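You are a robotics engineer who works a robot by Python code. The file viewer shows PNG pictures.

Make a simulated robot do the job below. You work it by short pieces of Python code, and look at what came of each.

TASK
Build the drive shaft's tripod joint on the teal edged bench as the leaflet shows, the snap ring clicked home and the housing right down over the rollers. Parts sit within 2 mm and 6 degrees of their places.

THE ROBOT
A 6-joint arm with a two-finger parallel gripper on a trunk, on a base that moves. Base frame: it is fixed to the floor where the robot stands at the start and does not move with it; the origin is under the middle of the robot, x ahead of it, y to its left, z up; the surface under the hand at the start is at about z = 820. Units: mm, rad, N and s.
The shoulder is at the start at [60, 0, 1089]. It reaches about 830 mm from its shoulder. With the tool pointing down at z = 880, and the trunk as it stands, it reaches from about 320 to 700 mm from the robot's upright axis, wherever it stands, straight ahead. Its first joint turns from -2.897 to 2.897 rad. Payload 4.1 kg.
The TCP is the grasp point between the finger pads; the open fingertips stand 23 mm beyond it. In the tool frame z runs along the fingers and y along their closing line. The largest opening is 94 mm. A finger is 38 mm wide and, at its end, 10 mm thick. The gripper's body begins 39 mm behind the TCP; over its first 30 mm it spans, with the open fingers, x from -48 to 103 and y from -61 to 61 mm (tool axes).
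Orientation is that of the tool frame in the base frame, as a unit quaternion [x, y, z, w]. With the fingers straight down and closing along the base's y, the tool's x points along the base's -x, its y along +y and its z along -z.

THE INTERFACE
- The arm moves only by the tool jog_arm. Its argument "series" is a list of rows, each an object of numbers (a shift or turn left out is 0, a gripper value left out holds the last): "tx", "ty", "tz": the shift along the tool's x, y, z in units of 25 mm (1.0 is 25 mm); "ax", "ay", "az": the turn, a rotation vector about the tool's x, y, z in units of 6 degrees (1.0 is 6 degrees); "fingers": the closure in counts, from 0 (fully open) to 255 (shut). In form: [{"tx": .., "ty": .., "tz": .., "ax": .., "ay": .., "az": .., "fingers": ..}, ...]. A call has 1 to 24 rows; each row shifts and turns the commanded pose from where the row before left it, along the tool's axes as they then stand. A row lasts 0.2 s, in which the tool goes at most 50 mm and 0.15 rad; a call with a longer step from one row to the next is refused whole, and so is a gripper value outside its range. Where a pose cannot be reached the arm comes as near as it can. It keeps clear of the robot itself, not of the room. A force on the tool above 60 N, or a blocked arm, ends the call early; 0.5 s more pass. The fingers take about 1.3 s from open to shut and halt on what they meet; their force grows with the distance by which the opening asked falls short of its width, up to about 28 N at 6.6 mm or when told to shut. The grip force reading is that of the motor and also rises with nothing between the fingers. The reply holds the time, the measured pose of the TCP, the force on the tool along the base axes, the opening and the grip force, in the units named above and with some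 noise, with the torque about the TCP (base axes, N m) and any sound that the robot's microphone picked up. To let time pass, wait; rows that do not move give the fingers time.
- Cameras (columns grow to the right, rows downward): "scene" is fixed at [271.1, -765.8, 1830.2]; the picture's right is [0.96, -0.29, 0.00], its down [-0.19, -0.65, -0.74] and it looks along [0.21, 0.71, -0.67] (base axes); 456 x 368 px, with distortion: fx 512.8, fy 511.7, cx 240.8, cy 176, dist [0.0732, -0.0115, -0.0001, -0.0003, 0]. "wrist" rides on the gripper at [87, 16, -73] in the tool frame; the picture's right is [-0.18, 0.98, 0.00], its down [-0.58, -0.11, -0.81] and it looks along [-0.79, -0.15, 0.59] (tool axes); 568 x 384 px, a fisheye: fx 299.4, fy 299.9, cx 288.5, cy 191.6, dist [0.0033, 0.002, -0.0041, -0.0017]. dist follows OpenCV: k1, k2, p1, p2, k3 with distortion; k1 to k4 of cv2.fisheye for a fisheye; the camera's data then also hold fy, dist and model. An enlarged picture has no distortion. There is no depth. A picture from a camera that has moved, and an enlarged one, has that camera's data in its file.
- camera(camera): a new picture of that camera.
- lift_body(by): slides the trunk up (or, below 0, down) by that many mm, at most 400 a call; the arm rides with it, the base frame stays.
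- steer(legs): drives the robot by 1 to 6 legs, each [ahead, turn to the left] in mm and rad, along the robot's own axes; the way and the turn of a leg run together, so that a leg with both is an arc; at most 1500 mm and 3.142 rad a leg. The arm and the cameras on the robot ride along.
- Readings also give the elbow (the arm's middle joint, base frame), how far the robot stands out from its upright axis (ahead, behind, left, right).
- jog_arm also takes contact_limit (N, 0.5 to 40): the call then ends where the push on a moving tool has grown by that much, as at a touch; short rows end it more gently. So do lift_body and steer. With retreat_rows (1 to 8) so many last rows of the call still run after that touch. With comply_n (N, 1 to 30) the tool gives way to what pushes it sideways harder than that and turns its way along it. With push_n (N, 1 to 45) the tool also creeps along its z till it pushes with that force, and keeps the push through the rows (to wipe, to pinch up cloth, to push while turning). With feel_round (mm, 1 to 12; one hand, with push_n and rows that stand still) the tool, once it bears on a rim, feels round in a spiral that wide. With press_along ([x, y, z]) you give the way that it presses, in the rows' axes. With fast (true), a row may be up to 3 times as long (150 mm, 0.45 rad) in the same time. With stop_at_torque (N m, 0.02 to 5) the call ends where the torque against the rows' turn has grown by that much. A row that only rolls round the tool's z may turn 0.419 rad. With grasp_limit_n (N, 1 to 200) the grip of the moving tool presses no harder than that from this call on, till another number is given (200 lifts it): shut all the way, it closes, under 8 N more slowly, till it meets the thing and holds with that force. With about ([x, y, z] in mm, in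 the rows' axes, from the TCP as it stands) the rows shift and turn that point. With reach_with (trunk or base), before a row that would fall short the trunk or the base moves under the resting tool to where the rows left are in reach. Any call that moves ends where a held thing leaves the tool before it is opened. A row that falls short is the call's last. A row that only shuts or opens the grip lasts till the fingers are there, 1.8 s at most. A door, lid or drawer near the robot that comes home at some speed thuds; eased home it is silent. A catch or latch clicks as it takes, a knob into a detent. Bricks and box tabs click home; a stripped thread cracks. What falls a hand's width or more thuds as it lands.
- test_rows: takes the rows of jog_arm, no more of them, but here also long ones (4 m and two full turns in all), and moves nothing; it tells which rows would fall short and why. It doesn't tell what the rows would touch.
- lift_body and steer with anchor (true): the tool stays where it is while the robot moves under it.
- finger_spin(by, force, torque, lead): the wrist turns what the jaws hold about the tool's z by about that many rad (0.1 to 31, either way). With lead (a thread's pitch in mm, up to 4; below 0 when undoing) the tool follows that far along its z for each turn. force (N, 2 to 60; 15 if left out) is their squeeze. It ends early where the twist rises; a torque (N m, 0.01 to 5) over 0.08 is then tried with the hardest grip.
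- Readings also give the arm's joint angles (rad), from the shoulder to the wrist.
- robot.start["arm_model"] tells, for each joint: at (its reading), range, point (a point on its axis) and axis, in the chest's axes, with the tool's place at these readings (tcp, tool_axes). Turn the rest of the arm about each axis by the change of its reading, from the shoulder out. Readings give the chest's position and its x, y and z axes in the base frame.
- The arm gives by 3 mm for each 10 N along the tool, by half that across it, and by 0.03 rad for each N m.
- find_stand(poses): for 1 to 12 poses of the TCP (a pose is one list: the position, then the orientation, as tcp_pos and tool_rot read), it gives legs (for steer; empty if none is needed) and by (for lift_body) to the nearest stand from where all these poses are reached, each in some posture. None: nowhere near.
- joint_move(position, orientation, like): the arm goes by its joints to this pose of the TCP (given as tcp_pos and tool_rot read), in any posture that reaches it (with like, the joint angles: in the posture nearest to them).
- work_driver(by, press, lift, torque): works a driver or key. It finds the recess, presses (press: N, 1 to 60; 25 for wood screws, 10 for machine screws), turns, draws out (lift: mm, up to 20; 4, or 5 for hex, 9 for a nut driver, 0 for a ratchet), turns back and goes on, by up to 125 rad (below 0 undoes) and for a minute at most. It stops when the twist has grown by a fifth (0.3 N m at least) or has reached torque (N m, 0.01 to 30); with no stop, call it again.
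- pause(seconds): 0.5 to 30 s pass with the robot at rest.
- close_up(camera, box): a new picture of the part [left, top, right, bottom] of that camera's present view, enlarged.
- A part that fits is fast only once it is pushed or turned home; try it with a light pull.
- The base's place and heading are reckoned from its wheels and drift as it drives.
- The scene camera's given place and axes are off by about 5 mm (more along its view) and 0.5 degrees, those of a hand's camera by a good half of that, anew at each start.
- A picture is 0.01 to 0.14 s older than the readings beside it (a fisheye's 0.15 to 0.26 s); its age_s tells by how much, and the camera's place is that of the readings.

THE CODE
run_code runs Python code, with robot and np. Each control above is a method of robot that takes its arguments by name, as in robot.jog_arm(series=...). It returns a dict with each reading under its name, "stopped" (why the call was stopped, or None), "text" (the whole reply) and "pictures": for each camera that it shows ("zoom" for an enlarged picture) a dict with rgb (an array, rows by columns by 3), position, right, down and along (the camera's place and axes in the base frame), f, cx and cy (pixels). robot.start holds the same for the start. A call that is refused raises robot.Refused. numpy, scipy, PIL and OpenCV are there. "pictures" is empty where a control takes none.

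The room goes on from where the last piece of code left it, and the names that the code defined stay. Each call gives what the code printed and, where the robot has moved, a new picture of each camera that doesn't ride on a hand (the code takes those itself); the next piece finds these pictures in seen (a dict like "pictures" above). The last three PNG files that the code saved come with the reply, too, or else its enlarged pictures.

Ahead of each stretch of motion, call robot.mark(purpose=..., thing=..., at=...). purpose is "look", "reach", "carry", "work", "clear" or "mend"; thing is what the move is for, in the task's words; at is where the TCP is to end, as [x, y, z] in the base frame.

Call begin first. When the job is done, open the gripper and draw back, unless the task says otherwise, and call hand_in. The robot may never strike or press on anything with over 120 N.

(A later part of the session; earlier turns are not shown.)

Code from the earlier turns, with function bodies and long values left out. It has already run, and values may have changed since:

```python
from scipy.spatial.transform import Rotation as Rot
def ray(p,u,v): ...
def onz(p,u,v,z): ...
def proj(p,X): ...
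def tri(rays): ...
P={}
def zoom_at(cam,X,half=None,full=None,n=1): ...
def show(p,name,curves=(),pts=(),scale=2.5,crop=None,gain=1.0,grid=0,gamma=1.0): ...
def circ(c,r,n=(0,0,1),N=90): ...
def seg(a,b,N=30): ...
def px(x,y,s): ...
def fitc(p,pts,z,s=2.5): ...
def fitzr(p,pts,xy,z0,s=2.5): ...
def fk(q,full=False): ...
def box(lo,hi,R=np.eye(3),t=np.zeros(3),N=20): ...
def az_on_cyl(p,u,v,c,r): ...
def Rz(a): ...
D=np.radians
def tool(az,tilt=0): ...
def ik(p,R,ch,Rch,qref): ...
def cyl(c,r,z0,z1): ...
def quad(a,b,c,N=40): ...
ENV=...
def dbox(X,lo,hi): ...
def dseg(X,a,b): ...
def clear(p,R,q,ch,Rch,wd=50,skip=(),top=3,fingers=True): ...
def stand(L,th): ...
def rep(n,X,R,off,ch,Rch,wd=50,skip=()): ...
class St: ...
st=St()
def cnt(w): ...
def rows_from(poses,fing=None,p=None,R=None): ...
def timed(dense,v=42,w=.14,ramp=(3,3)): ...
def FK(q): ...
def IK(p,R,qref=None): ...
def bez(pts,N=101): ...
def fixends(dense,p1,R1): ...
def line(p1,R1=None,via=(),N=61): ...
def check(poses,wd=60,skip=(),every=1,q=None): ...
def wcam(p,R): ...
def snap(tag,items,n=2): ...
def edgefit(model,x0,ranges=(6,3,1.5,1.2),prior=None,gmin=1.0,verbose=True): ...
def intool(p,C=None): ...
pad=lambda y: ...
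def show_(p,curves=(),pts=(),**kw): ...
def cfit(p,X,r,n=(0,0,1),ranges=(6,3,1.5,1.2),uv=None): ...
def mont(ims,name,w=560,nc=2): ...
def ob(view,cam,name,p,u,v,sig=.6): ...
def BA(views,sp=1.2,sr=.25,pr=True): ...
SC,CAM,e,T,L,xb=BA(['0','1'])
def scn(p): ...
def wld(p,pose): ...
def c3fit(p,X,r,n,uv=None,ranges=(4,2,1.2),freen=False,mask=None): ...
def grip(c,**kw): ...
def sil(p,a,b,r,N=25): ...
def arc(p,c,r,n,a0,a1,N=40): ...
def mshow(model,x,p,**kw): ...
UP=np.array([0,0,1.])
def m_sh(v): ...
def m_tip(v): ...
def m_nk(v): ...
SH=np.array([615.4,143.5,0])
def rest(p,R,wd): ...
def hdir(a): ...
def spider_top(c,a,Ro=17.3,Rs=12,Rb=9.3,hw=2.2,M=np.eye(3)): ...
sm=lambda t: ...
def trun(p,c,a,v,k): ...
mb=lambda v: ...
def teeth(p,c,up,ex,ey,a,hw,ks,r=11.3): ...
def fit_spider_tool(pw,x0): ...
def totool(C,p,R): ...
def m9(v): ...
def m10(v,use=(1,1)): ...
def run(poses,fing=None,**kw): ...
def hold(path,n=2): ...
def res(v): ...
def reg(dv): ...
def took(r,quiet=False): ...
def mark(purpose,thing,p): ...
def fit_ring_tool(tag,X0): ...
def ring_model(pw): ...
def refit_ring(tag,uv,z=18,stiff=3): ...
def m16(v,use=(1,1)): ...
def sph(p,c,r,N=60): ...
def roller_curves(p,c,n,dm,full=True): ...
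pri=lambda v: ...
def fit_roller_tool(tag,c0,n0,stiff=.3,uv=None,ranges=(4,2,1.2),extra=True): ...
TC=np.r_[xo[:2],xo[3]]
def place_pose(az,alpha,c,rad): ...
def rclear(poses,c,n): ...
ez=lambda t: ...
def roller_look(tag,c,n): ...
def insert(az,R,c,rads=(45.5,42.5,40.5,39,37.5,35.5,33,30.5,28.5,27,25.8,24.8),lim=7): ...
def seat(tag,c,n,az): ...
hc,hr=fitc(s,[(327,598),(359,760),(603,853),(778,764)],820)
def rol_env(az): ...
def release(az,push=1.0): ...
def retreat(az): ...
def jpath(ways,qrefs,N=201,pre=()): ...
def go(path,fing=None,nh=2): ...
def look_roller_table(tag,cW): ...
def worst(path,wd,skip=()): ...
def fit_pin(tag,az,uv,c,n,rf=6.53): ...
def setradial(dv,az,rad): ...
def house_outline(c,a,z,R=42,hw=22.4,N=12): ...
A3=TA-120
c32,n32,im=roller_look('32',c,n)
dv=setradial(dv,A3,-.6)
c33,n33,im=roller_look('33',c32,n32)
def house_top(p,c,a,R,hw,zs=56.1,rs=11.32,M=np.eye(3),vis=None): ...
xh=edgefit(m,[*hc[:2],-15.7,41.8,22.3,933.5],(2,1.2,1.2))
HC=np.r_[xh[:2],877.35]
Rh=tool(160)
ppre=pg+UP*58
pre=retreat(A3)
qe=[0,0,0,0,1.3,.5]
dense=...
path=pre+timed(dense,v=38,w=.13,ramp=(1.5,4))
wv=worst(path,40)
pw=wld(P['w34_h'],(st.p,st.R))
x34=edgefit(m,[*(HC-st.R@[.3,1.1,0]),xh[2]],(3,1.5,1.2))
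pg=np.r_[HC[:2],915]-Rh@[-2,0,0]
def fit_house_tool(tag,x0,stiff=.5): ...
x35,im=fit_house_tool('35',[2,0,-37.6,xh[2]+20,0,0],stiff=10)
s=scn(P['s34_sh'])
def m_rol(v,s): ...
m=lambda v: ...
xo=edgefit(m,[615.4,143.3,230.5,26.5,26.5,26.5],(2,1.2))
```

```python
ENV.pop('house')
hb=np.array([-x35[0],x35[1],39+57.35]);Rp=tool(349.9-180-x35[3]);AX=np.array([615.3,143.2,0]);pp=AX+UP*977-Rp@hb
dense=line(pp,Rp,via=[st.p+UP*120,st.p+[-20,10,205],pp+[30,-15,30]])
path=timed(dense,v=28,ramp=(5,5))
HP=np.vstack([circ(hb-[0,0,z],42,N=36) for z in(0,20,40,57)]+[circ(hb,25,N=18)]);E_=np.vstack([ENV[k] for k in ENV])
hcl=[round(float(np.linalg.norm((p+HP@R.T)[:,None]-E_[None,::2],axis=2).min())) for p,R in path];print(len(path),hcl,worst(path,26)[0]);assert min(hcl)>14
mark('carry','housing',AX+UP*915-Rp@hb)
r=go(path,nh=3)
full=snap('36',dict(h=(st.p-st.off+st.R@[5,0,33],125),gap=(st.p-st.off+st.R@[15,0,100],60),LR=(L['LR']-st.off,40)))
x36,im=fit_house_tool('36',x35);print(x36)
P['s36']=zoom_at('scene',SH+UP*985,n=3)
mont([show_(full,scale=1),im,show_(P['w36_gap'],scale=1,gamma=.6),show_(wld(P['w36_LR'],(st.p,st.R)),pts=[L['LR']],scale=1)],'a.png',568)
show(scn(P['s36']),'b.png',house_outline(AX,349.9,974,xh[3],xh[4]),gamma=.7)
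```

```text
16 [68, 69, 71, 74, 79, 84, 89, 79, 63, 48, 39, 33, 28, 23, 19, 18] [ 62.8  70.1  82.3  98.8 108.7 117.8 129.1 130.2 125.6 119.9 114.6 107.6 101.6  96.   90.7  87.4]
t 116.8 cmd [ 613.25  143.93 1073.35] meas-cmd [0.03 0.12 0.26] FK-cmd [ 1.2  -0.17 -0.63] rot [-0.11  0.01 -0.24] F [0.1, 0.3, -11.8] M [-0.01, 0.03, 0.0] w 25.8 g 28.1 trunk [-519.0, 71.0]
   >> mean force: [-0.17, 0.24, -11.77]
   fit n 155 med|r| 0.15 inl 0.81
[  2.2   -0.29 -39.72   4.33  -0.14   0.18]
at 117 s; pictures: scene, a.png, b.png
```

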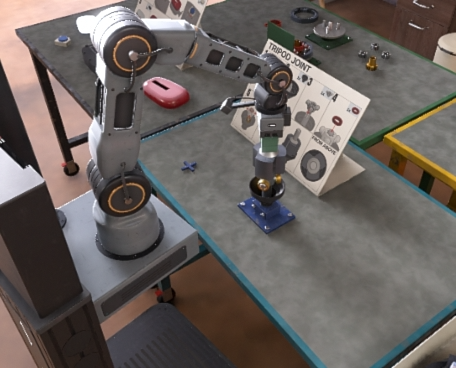

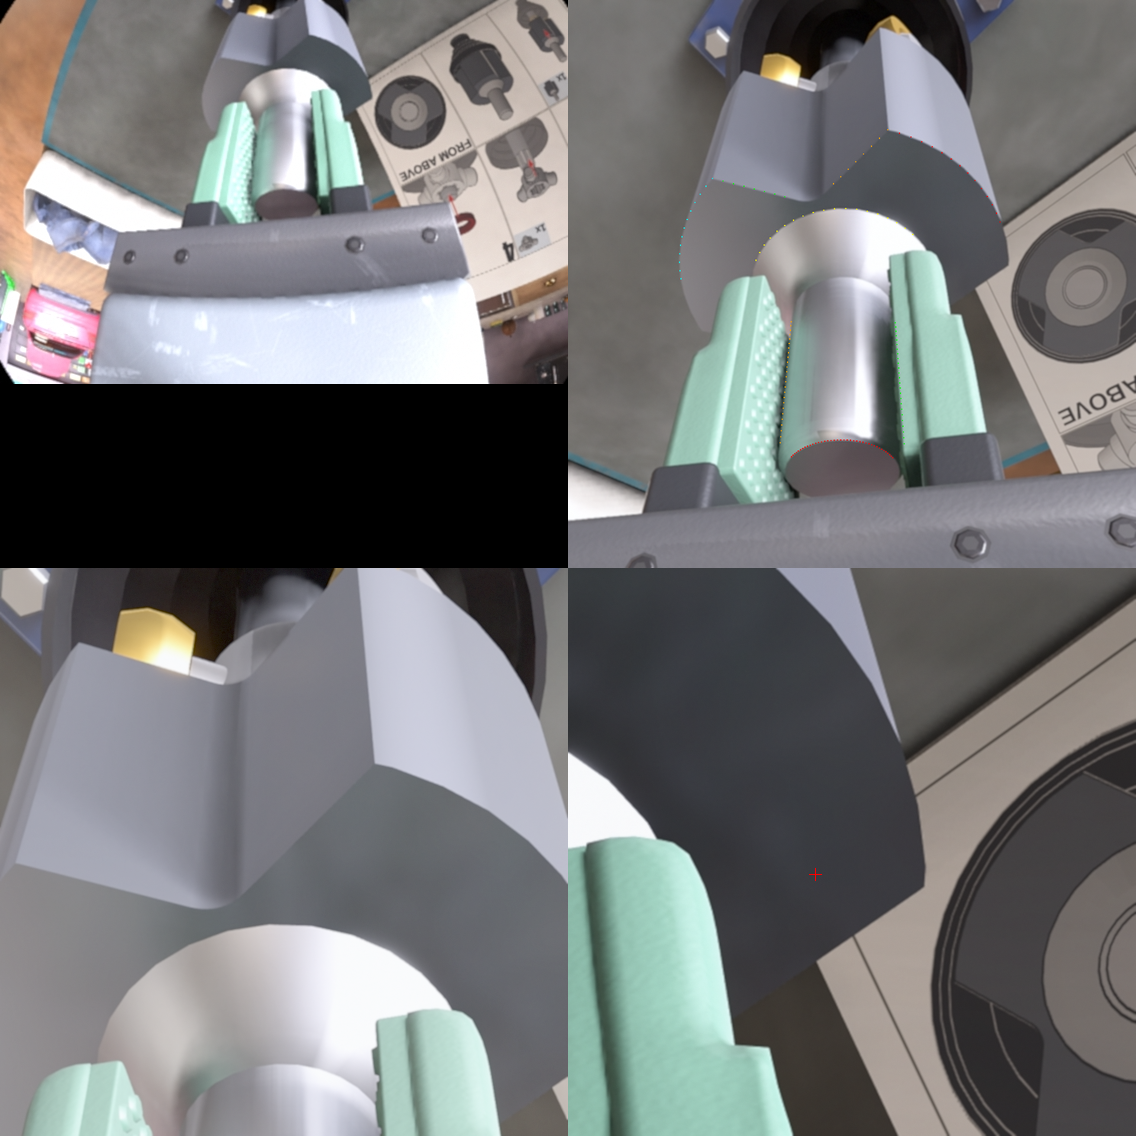

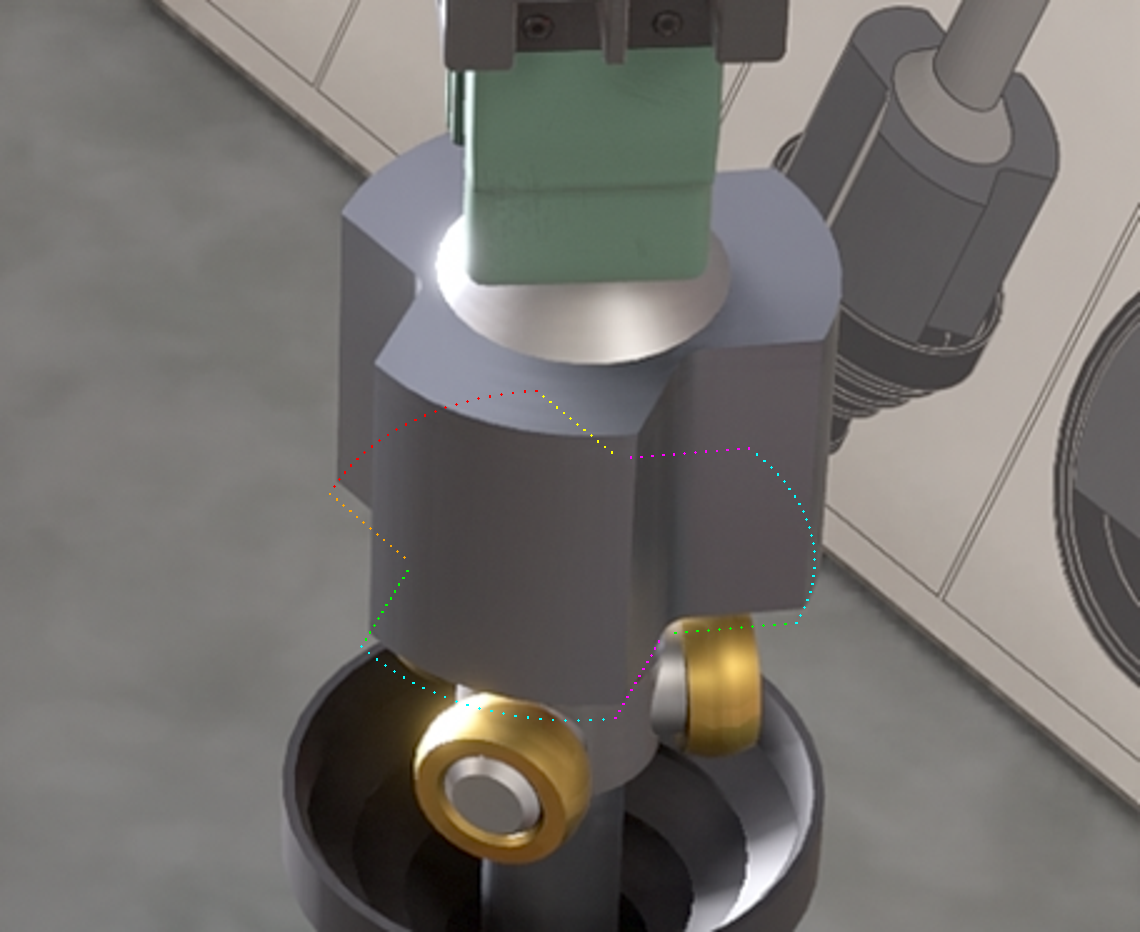

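```python
s=scn(P['s34_sh'])
mb=lambda v:[(s,arc(s,v[:3],v[3],UP,95,135),None),(s,arc(s,v[:3],v[3],UP,-135,-95),None),(s,arc(s,v[:3],v[4],UP,-130,130,90),None),(s,arc(s,v[:3],v[3],UP,-70,70),None)]
xb_=edgefit(mb,[615,143.5,920.3,46.4,44.4],(2,1.2),prior=lambda v:np.array([(v[2]-920.3)*5]));print('boot rim',xb_)
s36=scn(P['s36']);pw=intool(P['w36_gap']);pww=wld(P['w36_gap'],(st.p,st.R));ph=intool(P['w36_h']);phw=wld(P['w36_h'],(st.p,st.R))
cS=np.r_[xo[:2],TC[2]]+[0,.2,0];d=hdir(xo[2]);ht=np.array([-x36[0],x36[1],-x36[2]])
def vis_arc(C,p,test): uv=proj(p,C);return C[test(uv)]
WCg=[arc(pww,cS+UP*11,17.45,UP,5,38,15),arc(pww,cS-UP*11,17.45,UP,-5,50,20)]
WCh=[arc(phw,xb_[:3],xb_[3],UP,55,88,20),arc(phw,xb_[:3],xb_[3],UP,-110,-60,25)]
def m36(v,use=(1,1)):
    p=st.p+v[:3];R=Rz(D(v[3]))@st.R;c=p+R@ht;a=349.9+v[3]
    bo=house_outline(c,a,c[2]-57.35,xh[3],xh[4],10)
    return use[0]*([(pw,totool(C,p,R),None) for C in WCg]+[(ph,totool(C,p,R),None) for C in WCh])+use[1]*(house_top(s36,c,a,xh[3],xh[4],vis=lambda W:(np.abs(proj(s36,W)[:,0]-234)>58)|(proj(s36,W)[:,1]>116))+[(s36,bo[i],None) for i in(0,7)])
v36=edgefit(m36,[1.2,-.2,0,0],(3,1.5,1.2));c=st.p+v36[:3]+st.R@ht;print(v36,'housing bottom - axis',c-UP*57.35-AX)
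RO=[circ(cS+d*q,13.6,d,120) for q in(20.15,32.1)]
mont([show_(wld(P['w36_gap'],(st.p+v36[:3],st.R)),WCg+RO,crop=[80,0,360,200],gamma=.6),mshow(m36,v36,ph,crop=[120,0,440,200],gamma=.6),mshow(m36,v36,s36,gamma=.7)],'a.png',700)
```

```text
fit n 210 med|r| 0.16 inl 0.93
boot rim [615.33 143.94 920.3   46.76  44.79]
   fit n 213 med|r| 0.25 inl 0.70
[ 0.89 -0.46  1.89  0.04] housing bottom - axis [  0.9   -0.56 978.18]
at 117 s; pictures: a.png
```

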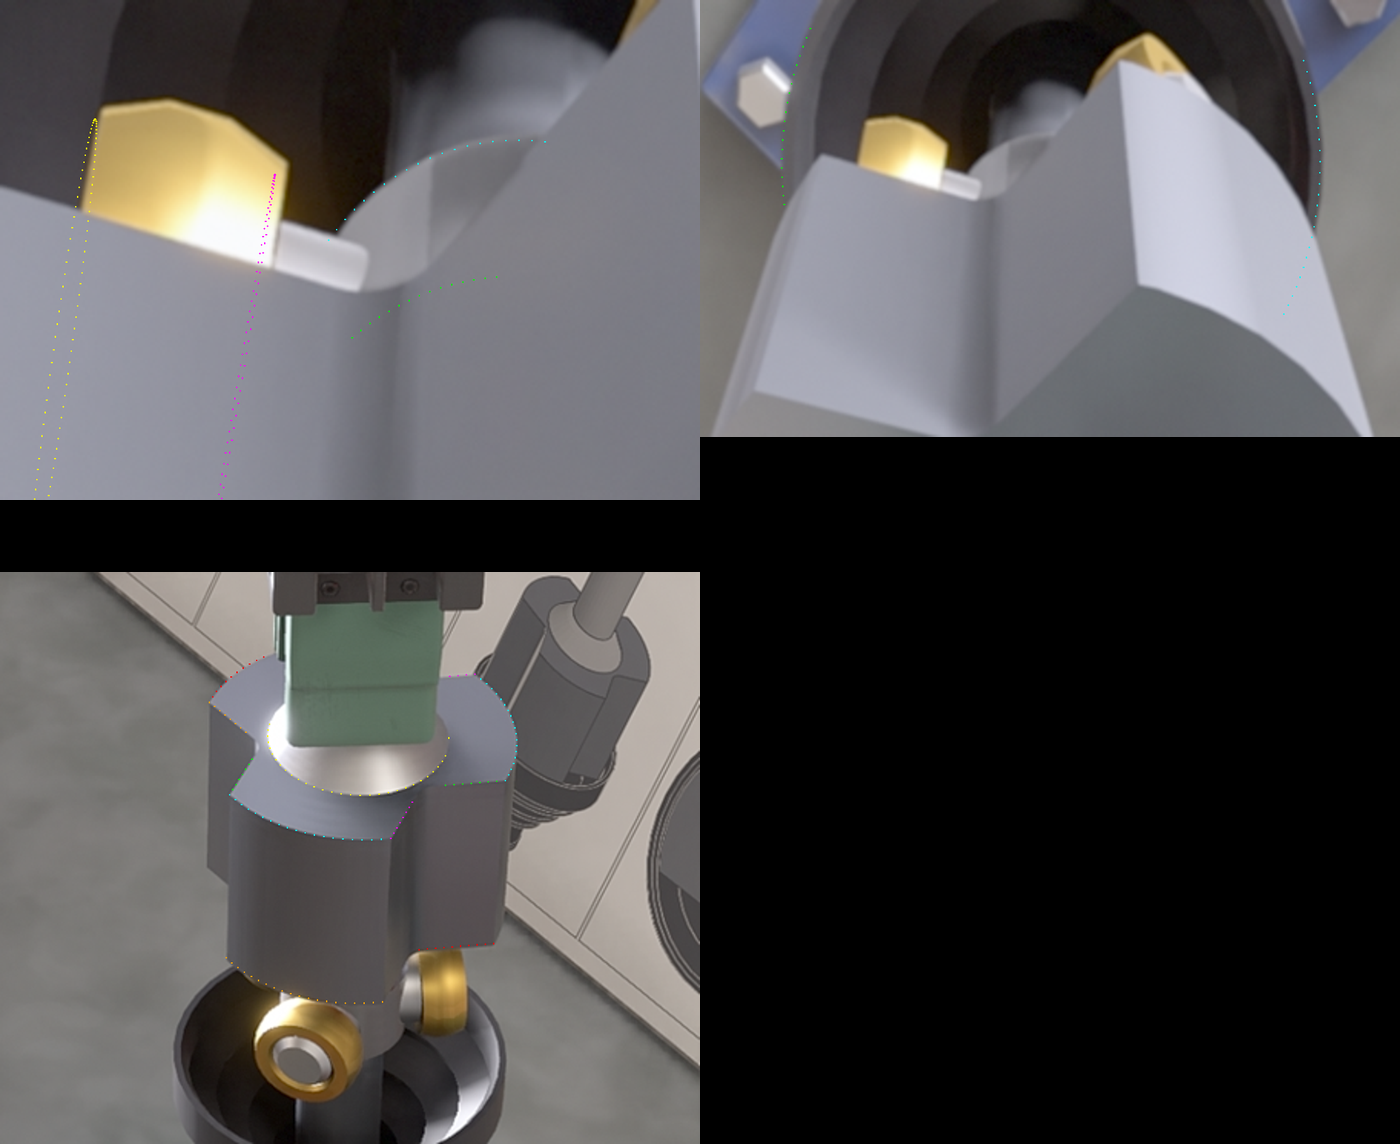

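```python
reg(v36[:3]+[0,-.2,0]);hb=ht+[0,0,57.35]
zs=[972,966,961,957,954,951,948,945,942,938,933,928,924,920,917,914,912,910,908,906,904]
r=run([(AX+UP*z-st.R@hb,st.R) for z in zs],contact_limit=8)
print('bottom z by reading',(st.mp+st.R@hb)[2])
P['s37']=zoom_at('scene',SH+UP*945,n=3)
full=snap('37',dict(h=(st.p-st.off+st.R@[5,0,33],125)))
x37,im=fit_house_tool('37',x36);print(x37);im.save('a.png')
show(scn(P['s37']),'b.png',house_outline(AX,349.9,(st.mp+st.R@ht)[2],xh[3],xh[4]),gamma=.6)
```

```text
t 121.5 cmd [ 613.24  144.03 1007.67] meas-cmd [0.44 0.26 1.84] FK-cmd [ 0.34 -0.06  0.34] rot [-0.11  0.01 -0.24] F [-0.4, 0.1, -9.7] M [0.02, -0.02, 0.02] w 25.8 g 27.5 trunk [-519.0, 71.0]
   >> stopped in row 20: the force on the tool changed by as much as was asked; the commanded pose now lies on the row's line, as far along as the tool got
bottom z by reading 912.4367472921122
   fit n 155 med|r| 0.15 inl 0.81
[  2.19  -0.27 -39.71   4.34  -0.15   0.16]
at 122 s; pictures: scene, a.png, b.png
```

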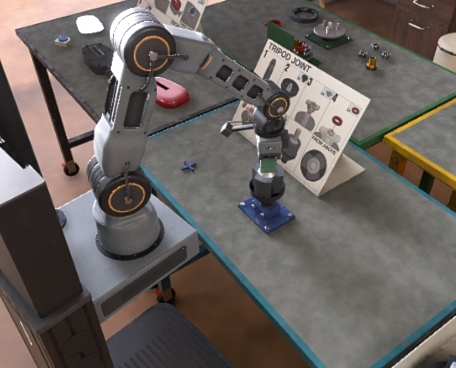

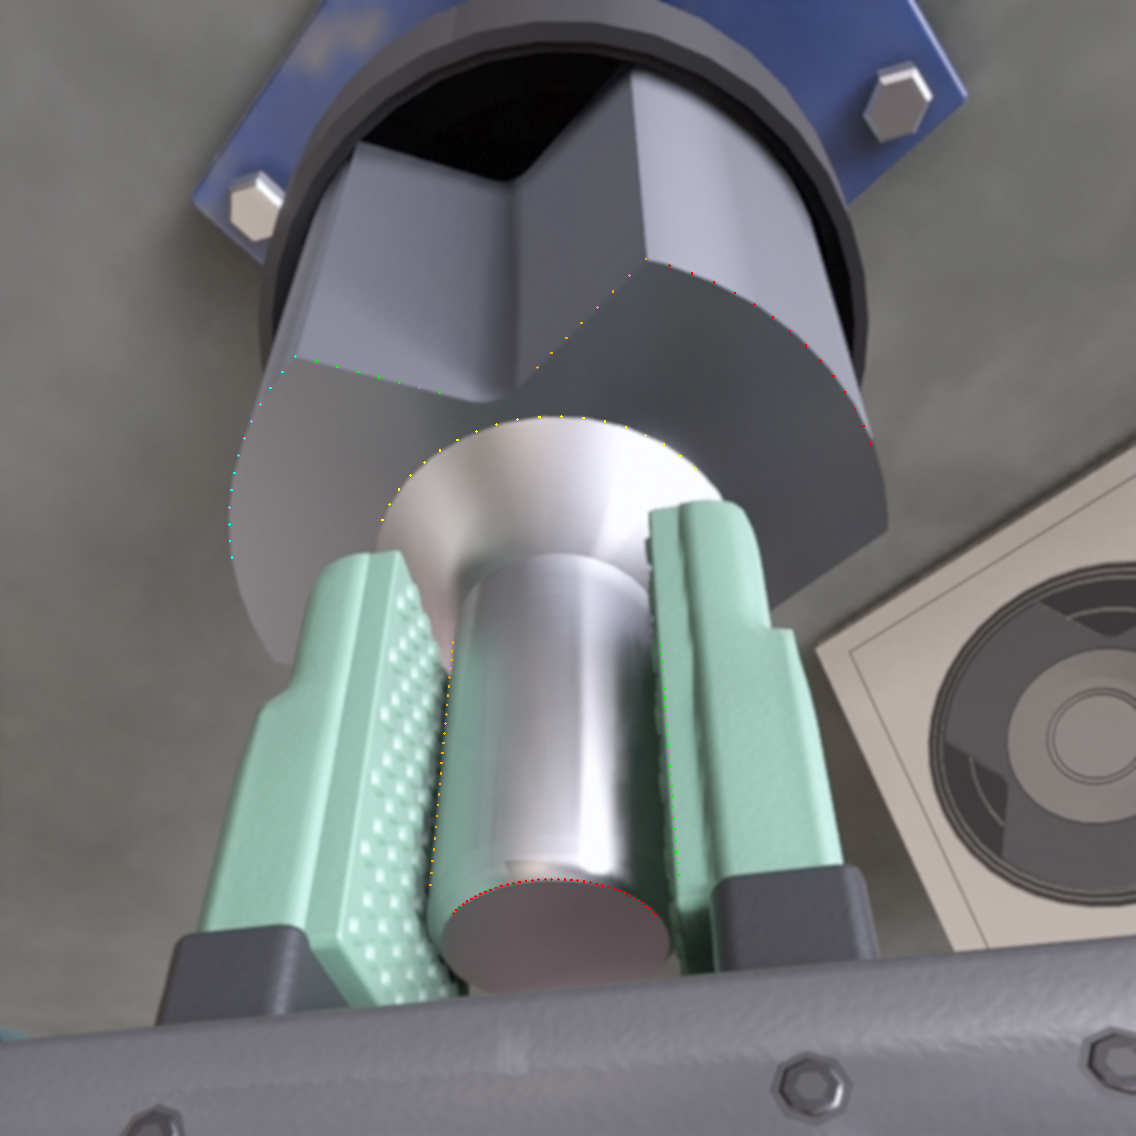

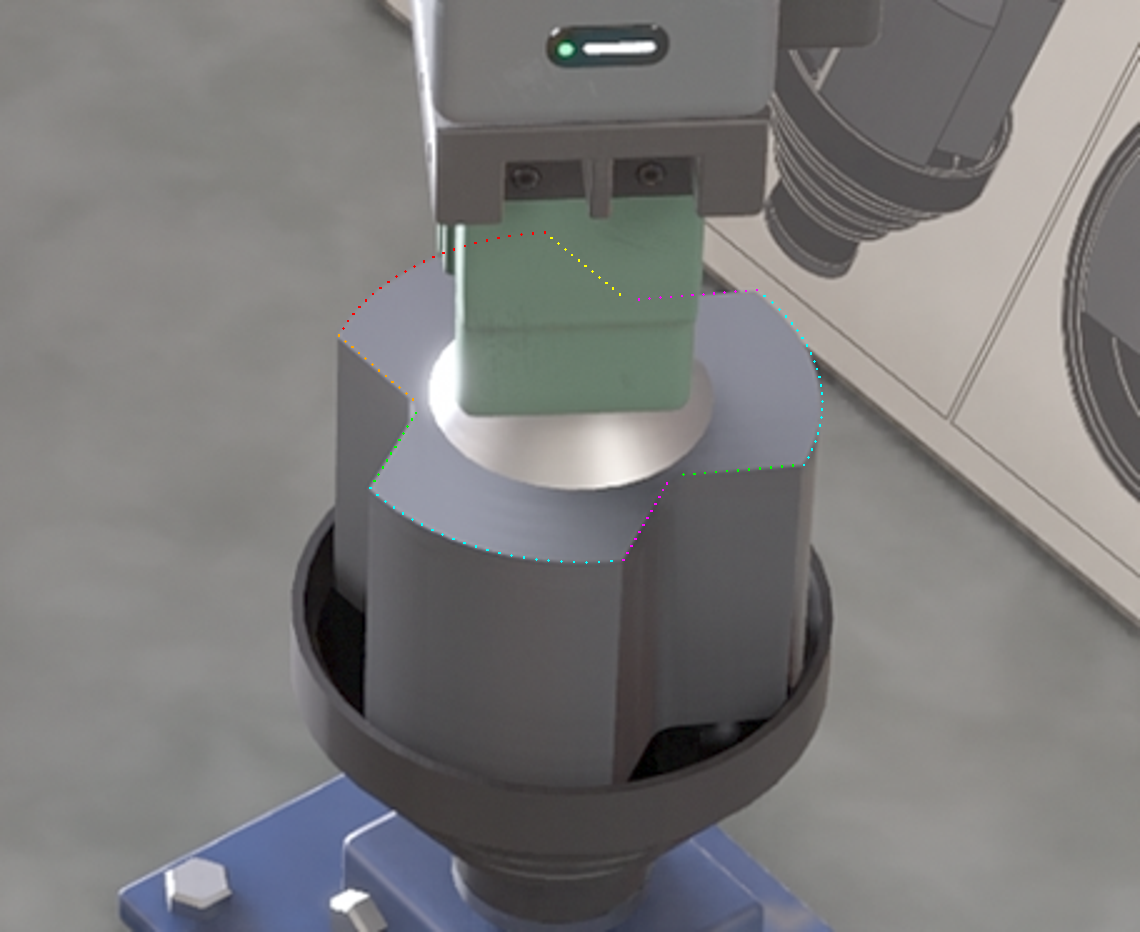

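```python
mark('work','housing',st.p-UP*1)
z0=st.mp[2]
r=run(hold([(st.p-UP*d,st.R) for d in(1.2,2.4,3.5)],2))
print('sank',z0-st.mp[2])
def house_scene(tag):
    P[tag]=zoom_at('scene',SH+UP*950,n=3);s=scn(P[tag]);u0,v0=proj(s,AX+UP*970)[0]
    m=lambda v:house_top(s,np.r_[AX[:2]+v[0]*np.array([.934,-.356]),v[1]],v[2],xh[3],xh[4],vis=lambda W:(np.abs(proj(s,W)[:,0]-u0)>58)|(proj(s,W)[:,1]>v0+8))
    x=edgefit(m,[0,969.7,349.9],(3,1.2));print('side offset, top z, angle',x);return s,m,x
s,m,x=house_scene('s38');mshow(m,x,s,gamma=.7).save('a.png')
```

```text
t 122.6 cmd [ 613.24  144.03 1004.17] meas-cmd [0.14 0.36 5.24] FK-cmd [0.69 0.01 3.84] rot [-0.13 -0.1  -0.24] F [-0.3, -0.6, 0.2] M [0.0, -0.02, -0.02] w 25.8 g 27.9 trunk [-519.0, 71.0]
   >> mean force: [-0.77, -0.22, -0.25]
sank 0.10000000000002274
   fit n 115 med|r| 0.12 inl 0.93
side offset, top z, angle [ -0.69 969.63 350.06]
at 123 s; pictures: scene, a.png
```

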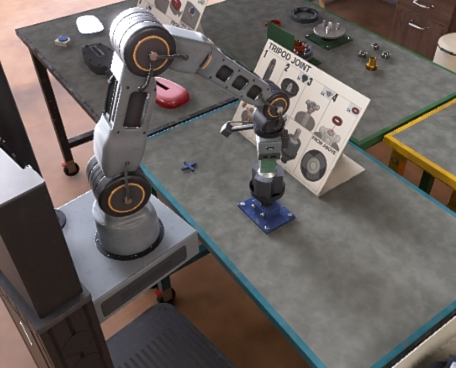

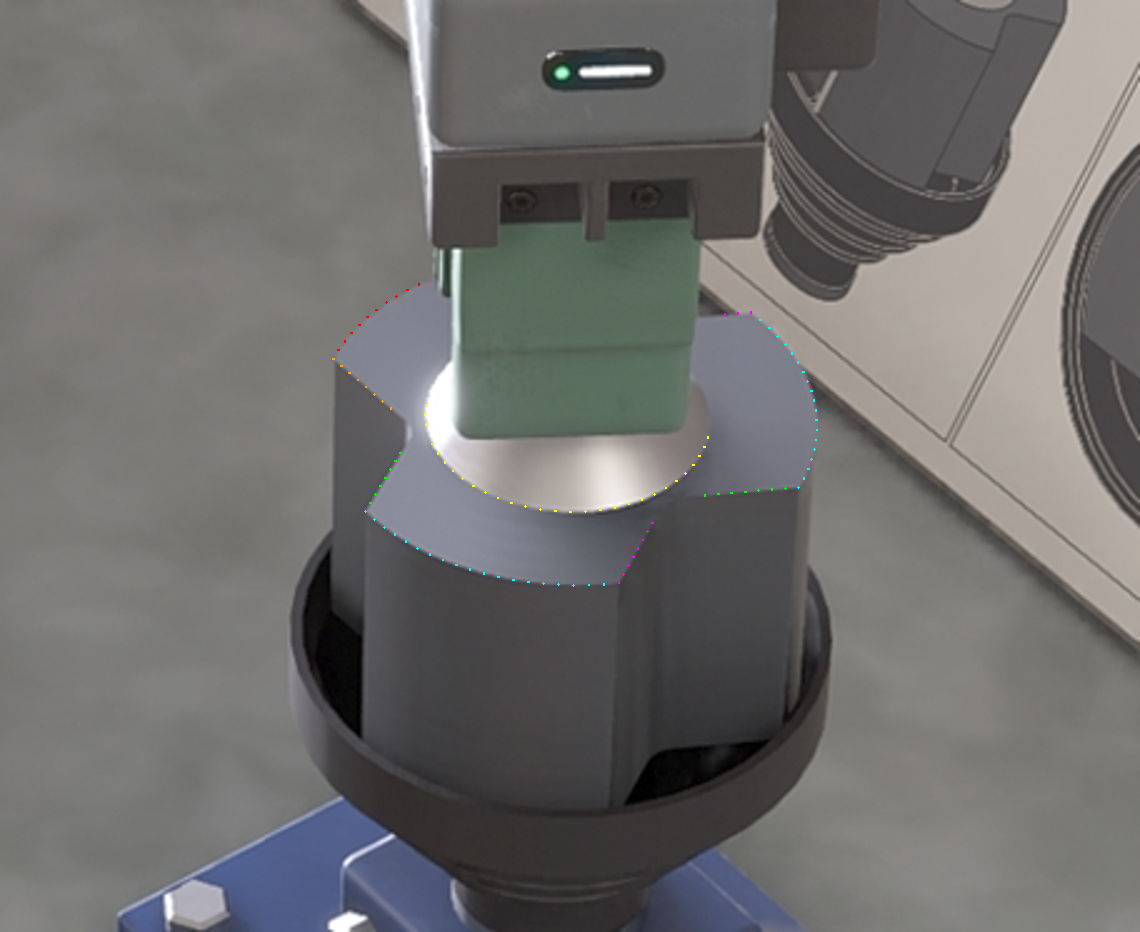

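```python
pe=st.p+[-70,30,150]
mark('clear','housing',pe)
r=run([(st.p,st.R),(st.p,st.R),(st.p+UP*1,st.R),(st.p+UP*3.5,st.R)],cnt(60))
assert r['width']>45
path=timed(line(pe,via=[st.p+UP*90,st.p+UP*130]),v=30,ramp=(3,3))
r=run(hold(path,2),0)
s,m,x=house_scene('s39')
P['s39b']=zoom_at('scene',SH+UP*945,half=50,n=3);s2=scn(P['s39b'])
print('stem top',cfit(s2,AX+UP*(x[1]+56.2),11.32,ranges=(4,2,1.2)),'axis',SH)
show(P['s39b'],'a.png',gamma=.7)
full=snap('39',dict(h=(SH-st.off+UP*975,70)));show(wld(P['w39_h'],(st.p,st.R)),'b.png',house_outline(SH,349.9,969.6,xh[3],xh[4])+[circ(SH+UP*1025.8,11.3),circ(SH+UP*920.3,46.7)],scale=2,gamma=.7)
show(robot.camera(camera='scene')['pictures']['scene'],'c.png')
```

```text
t 125.2 cmd [ 613.24  144.03 1007.67] meas-cmd [0.04 0.46 1.74] FK-cmd [1.13 0.09 0.42] rot [-0.1   0.13 -0.24] F [-0.8, -0.1, 0.5] M [0.0, 0.02, 0.02] w 59.7 g 0.1 trunk [-519.0, 71.0]
t 127.6 cmd [ 543.24  174.03 1154.17] meas-cmd [ 1.14 -1.14  0.74] FK-cmd [ 1.64 -0.52 -0.03] rot [-0.1   0.13 -0.24] F [0.2, 0.2, 0.1] M [-0.01, 0.01, -0.02] w 93.5 g 0.0 trunk [-519.0, 71.0]
   >> mean force: [-0.52, 0.34, -0.07]
   fit n 115 med|r| 0.11 inl 0.96
side offset, top z, angle [ -0.59 969.72 350.1 ]
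stem top (array([ 614.67,  143.26, 1025.92]), np.float64(11.449942643602595)) axis [615.4 143.5   0. ]
at 128 s; pictures: scene, a.png, b.png, c.png
```

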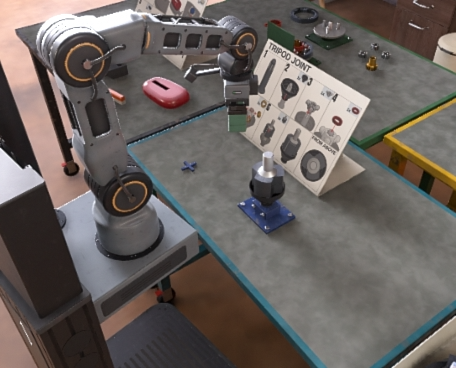

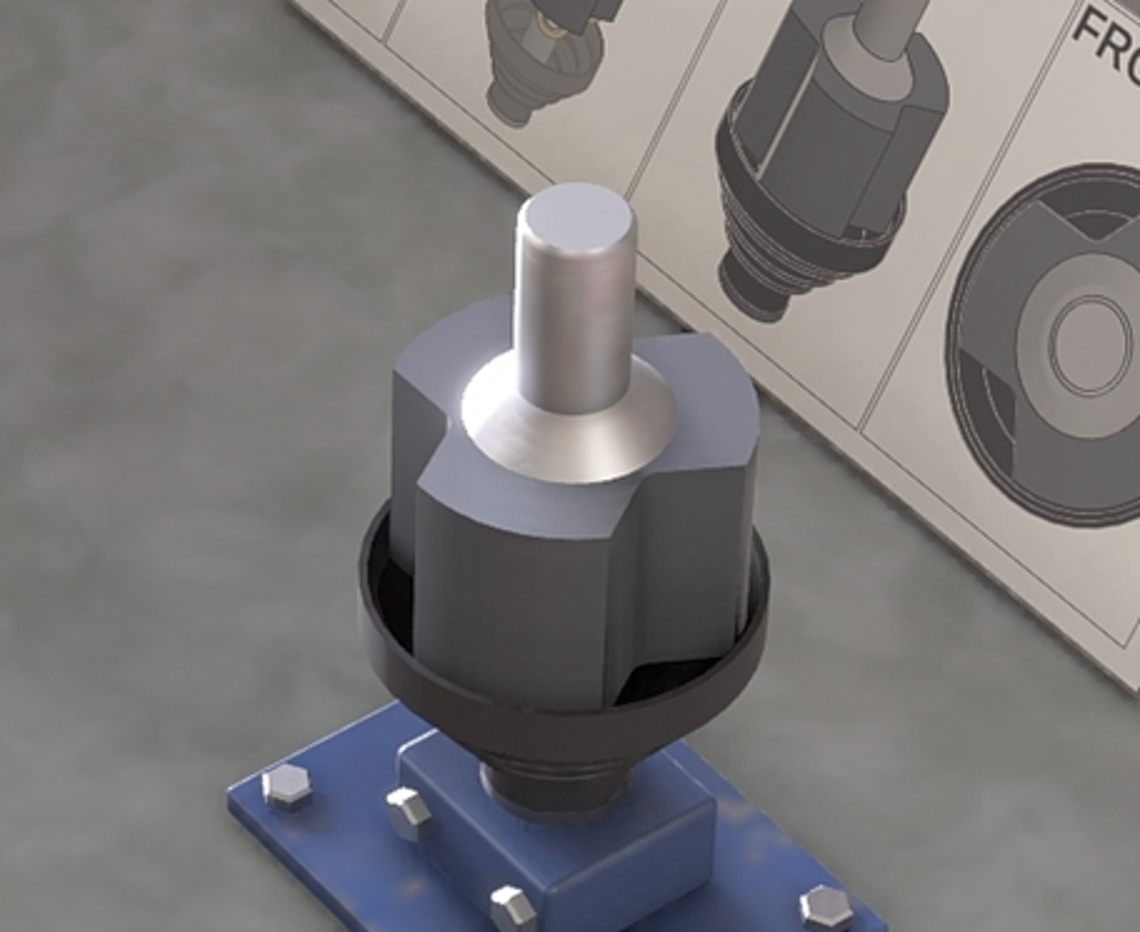

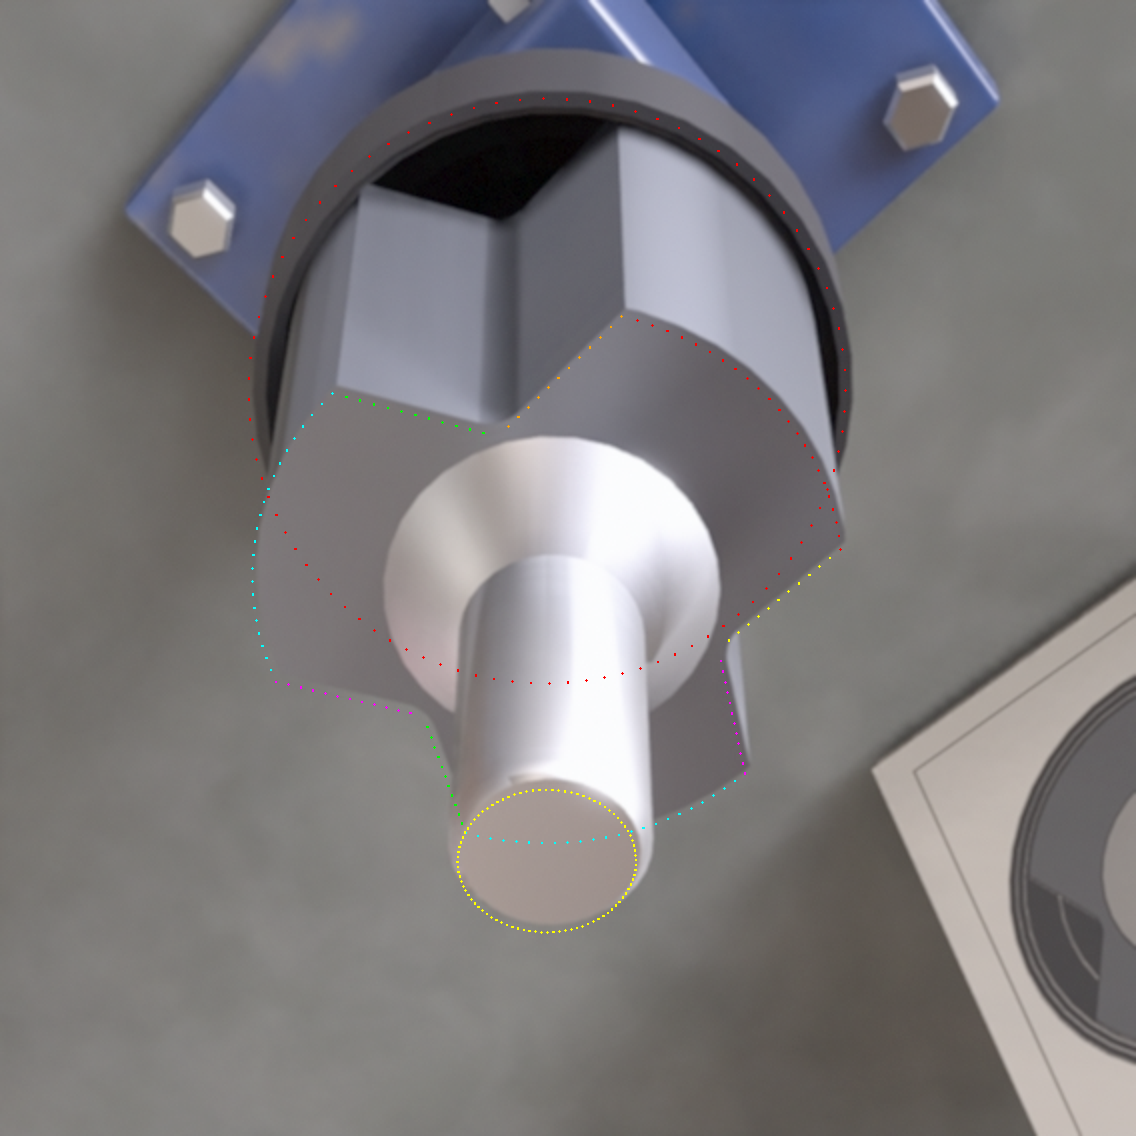

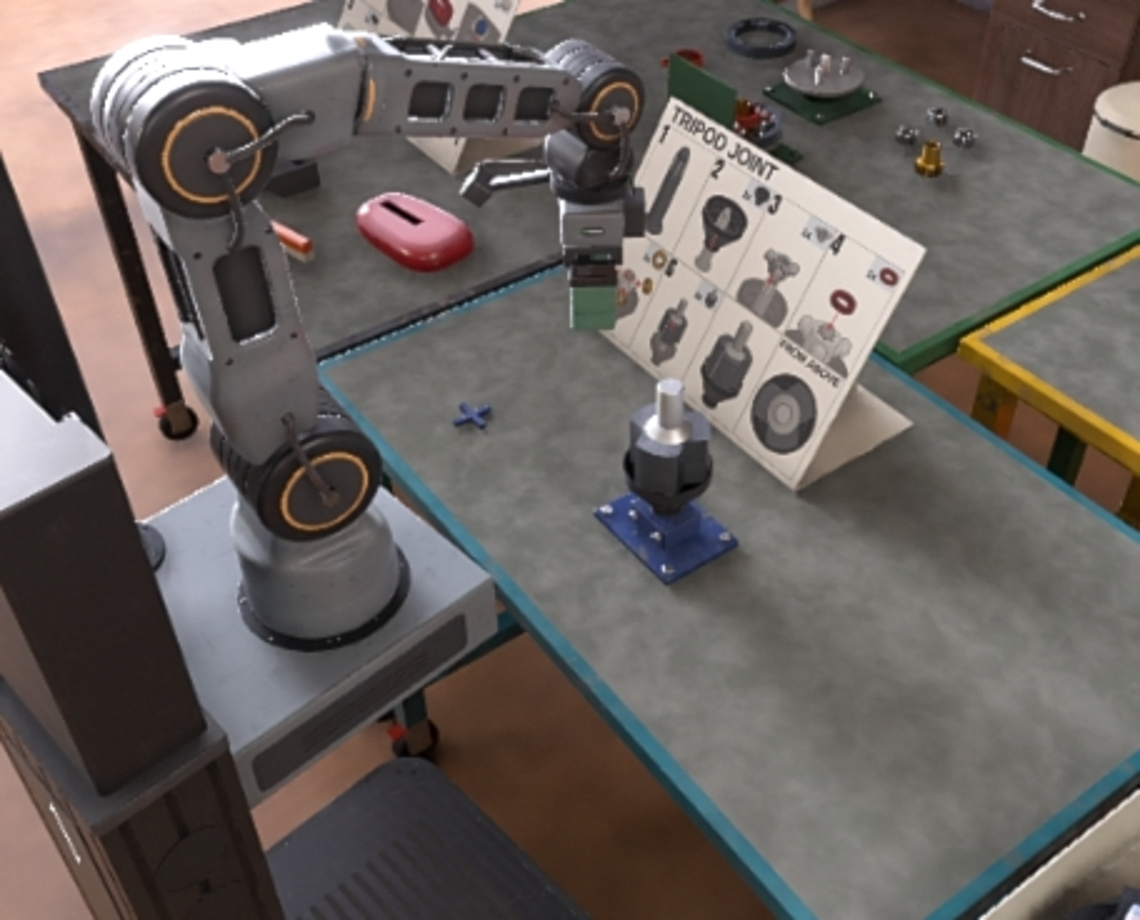

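Request:
hand_in()

```text
Handed in.
```

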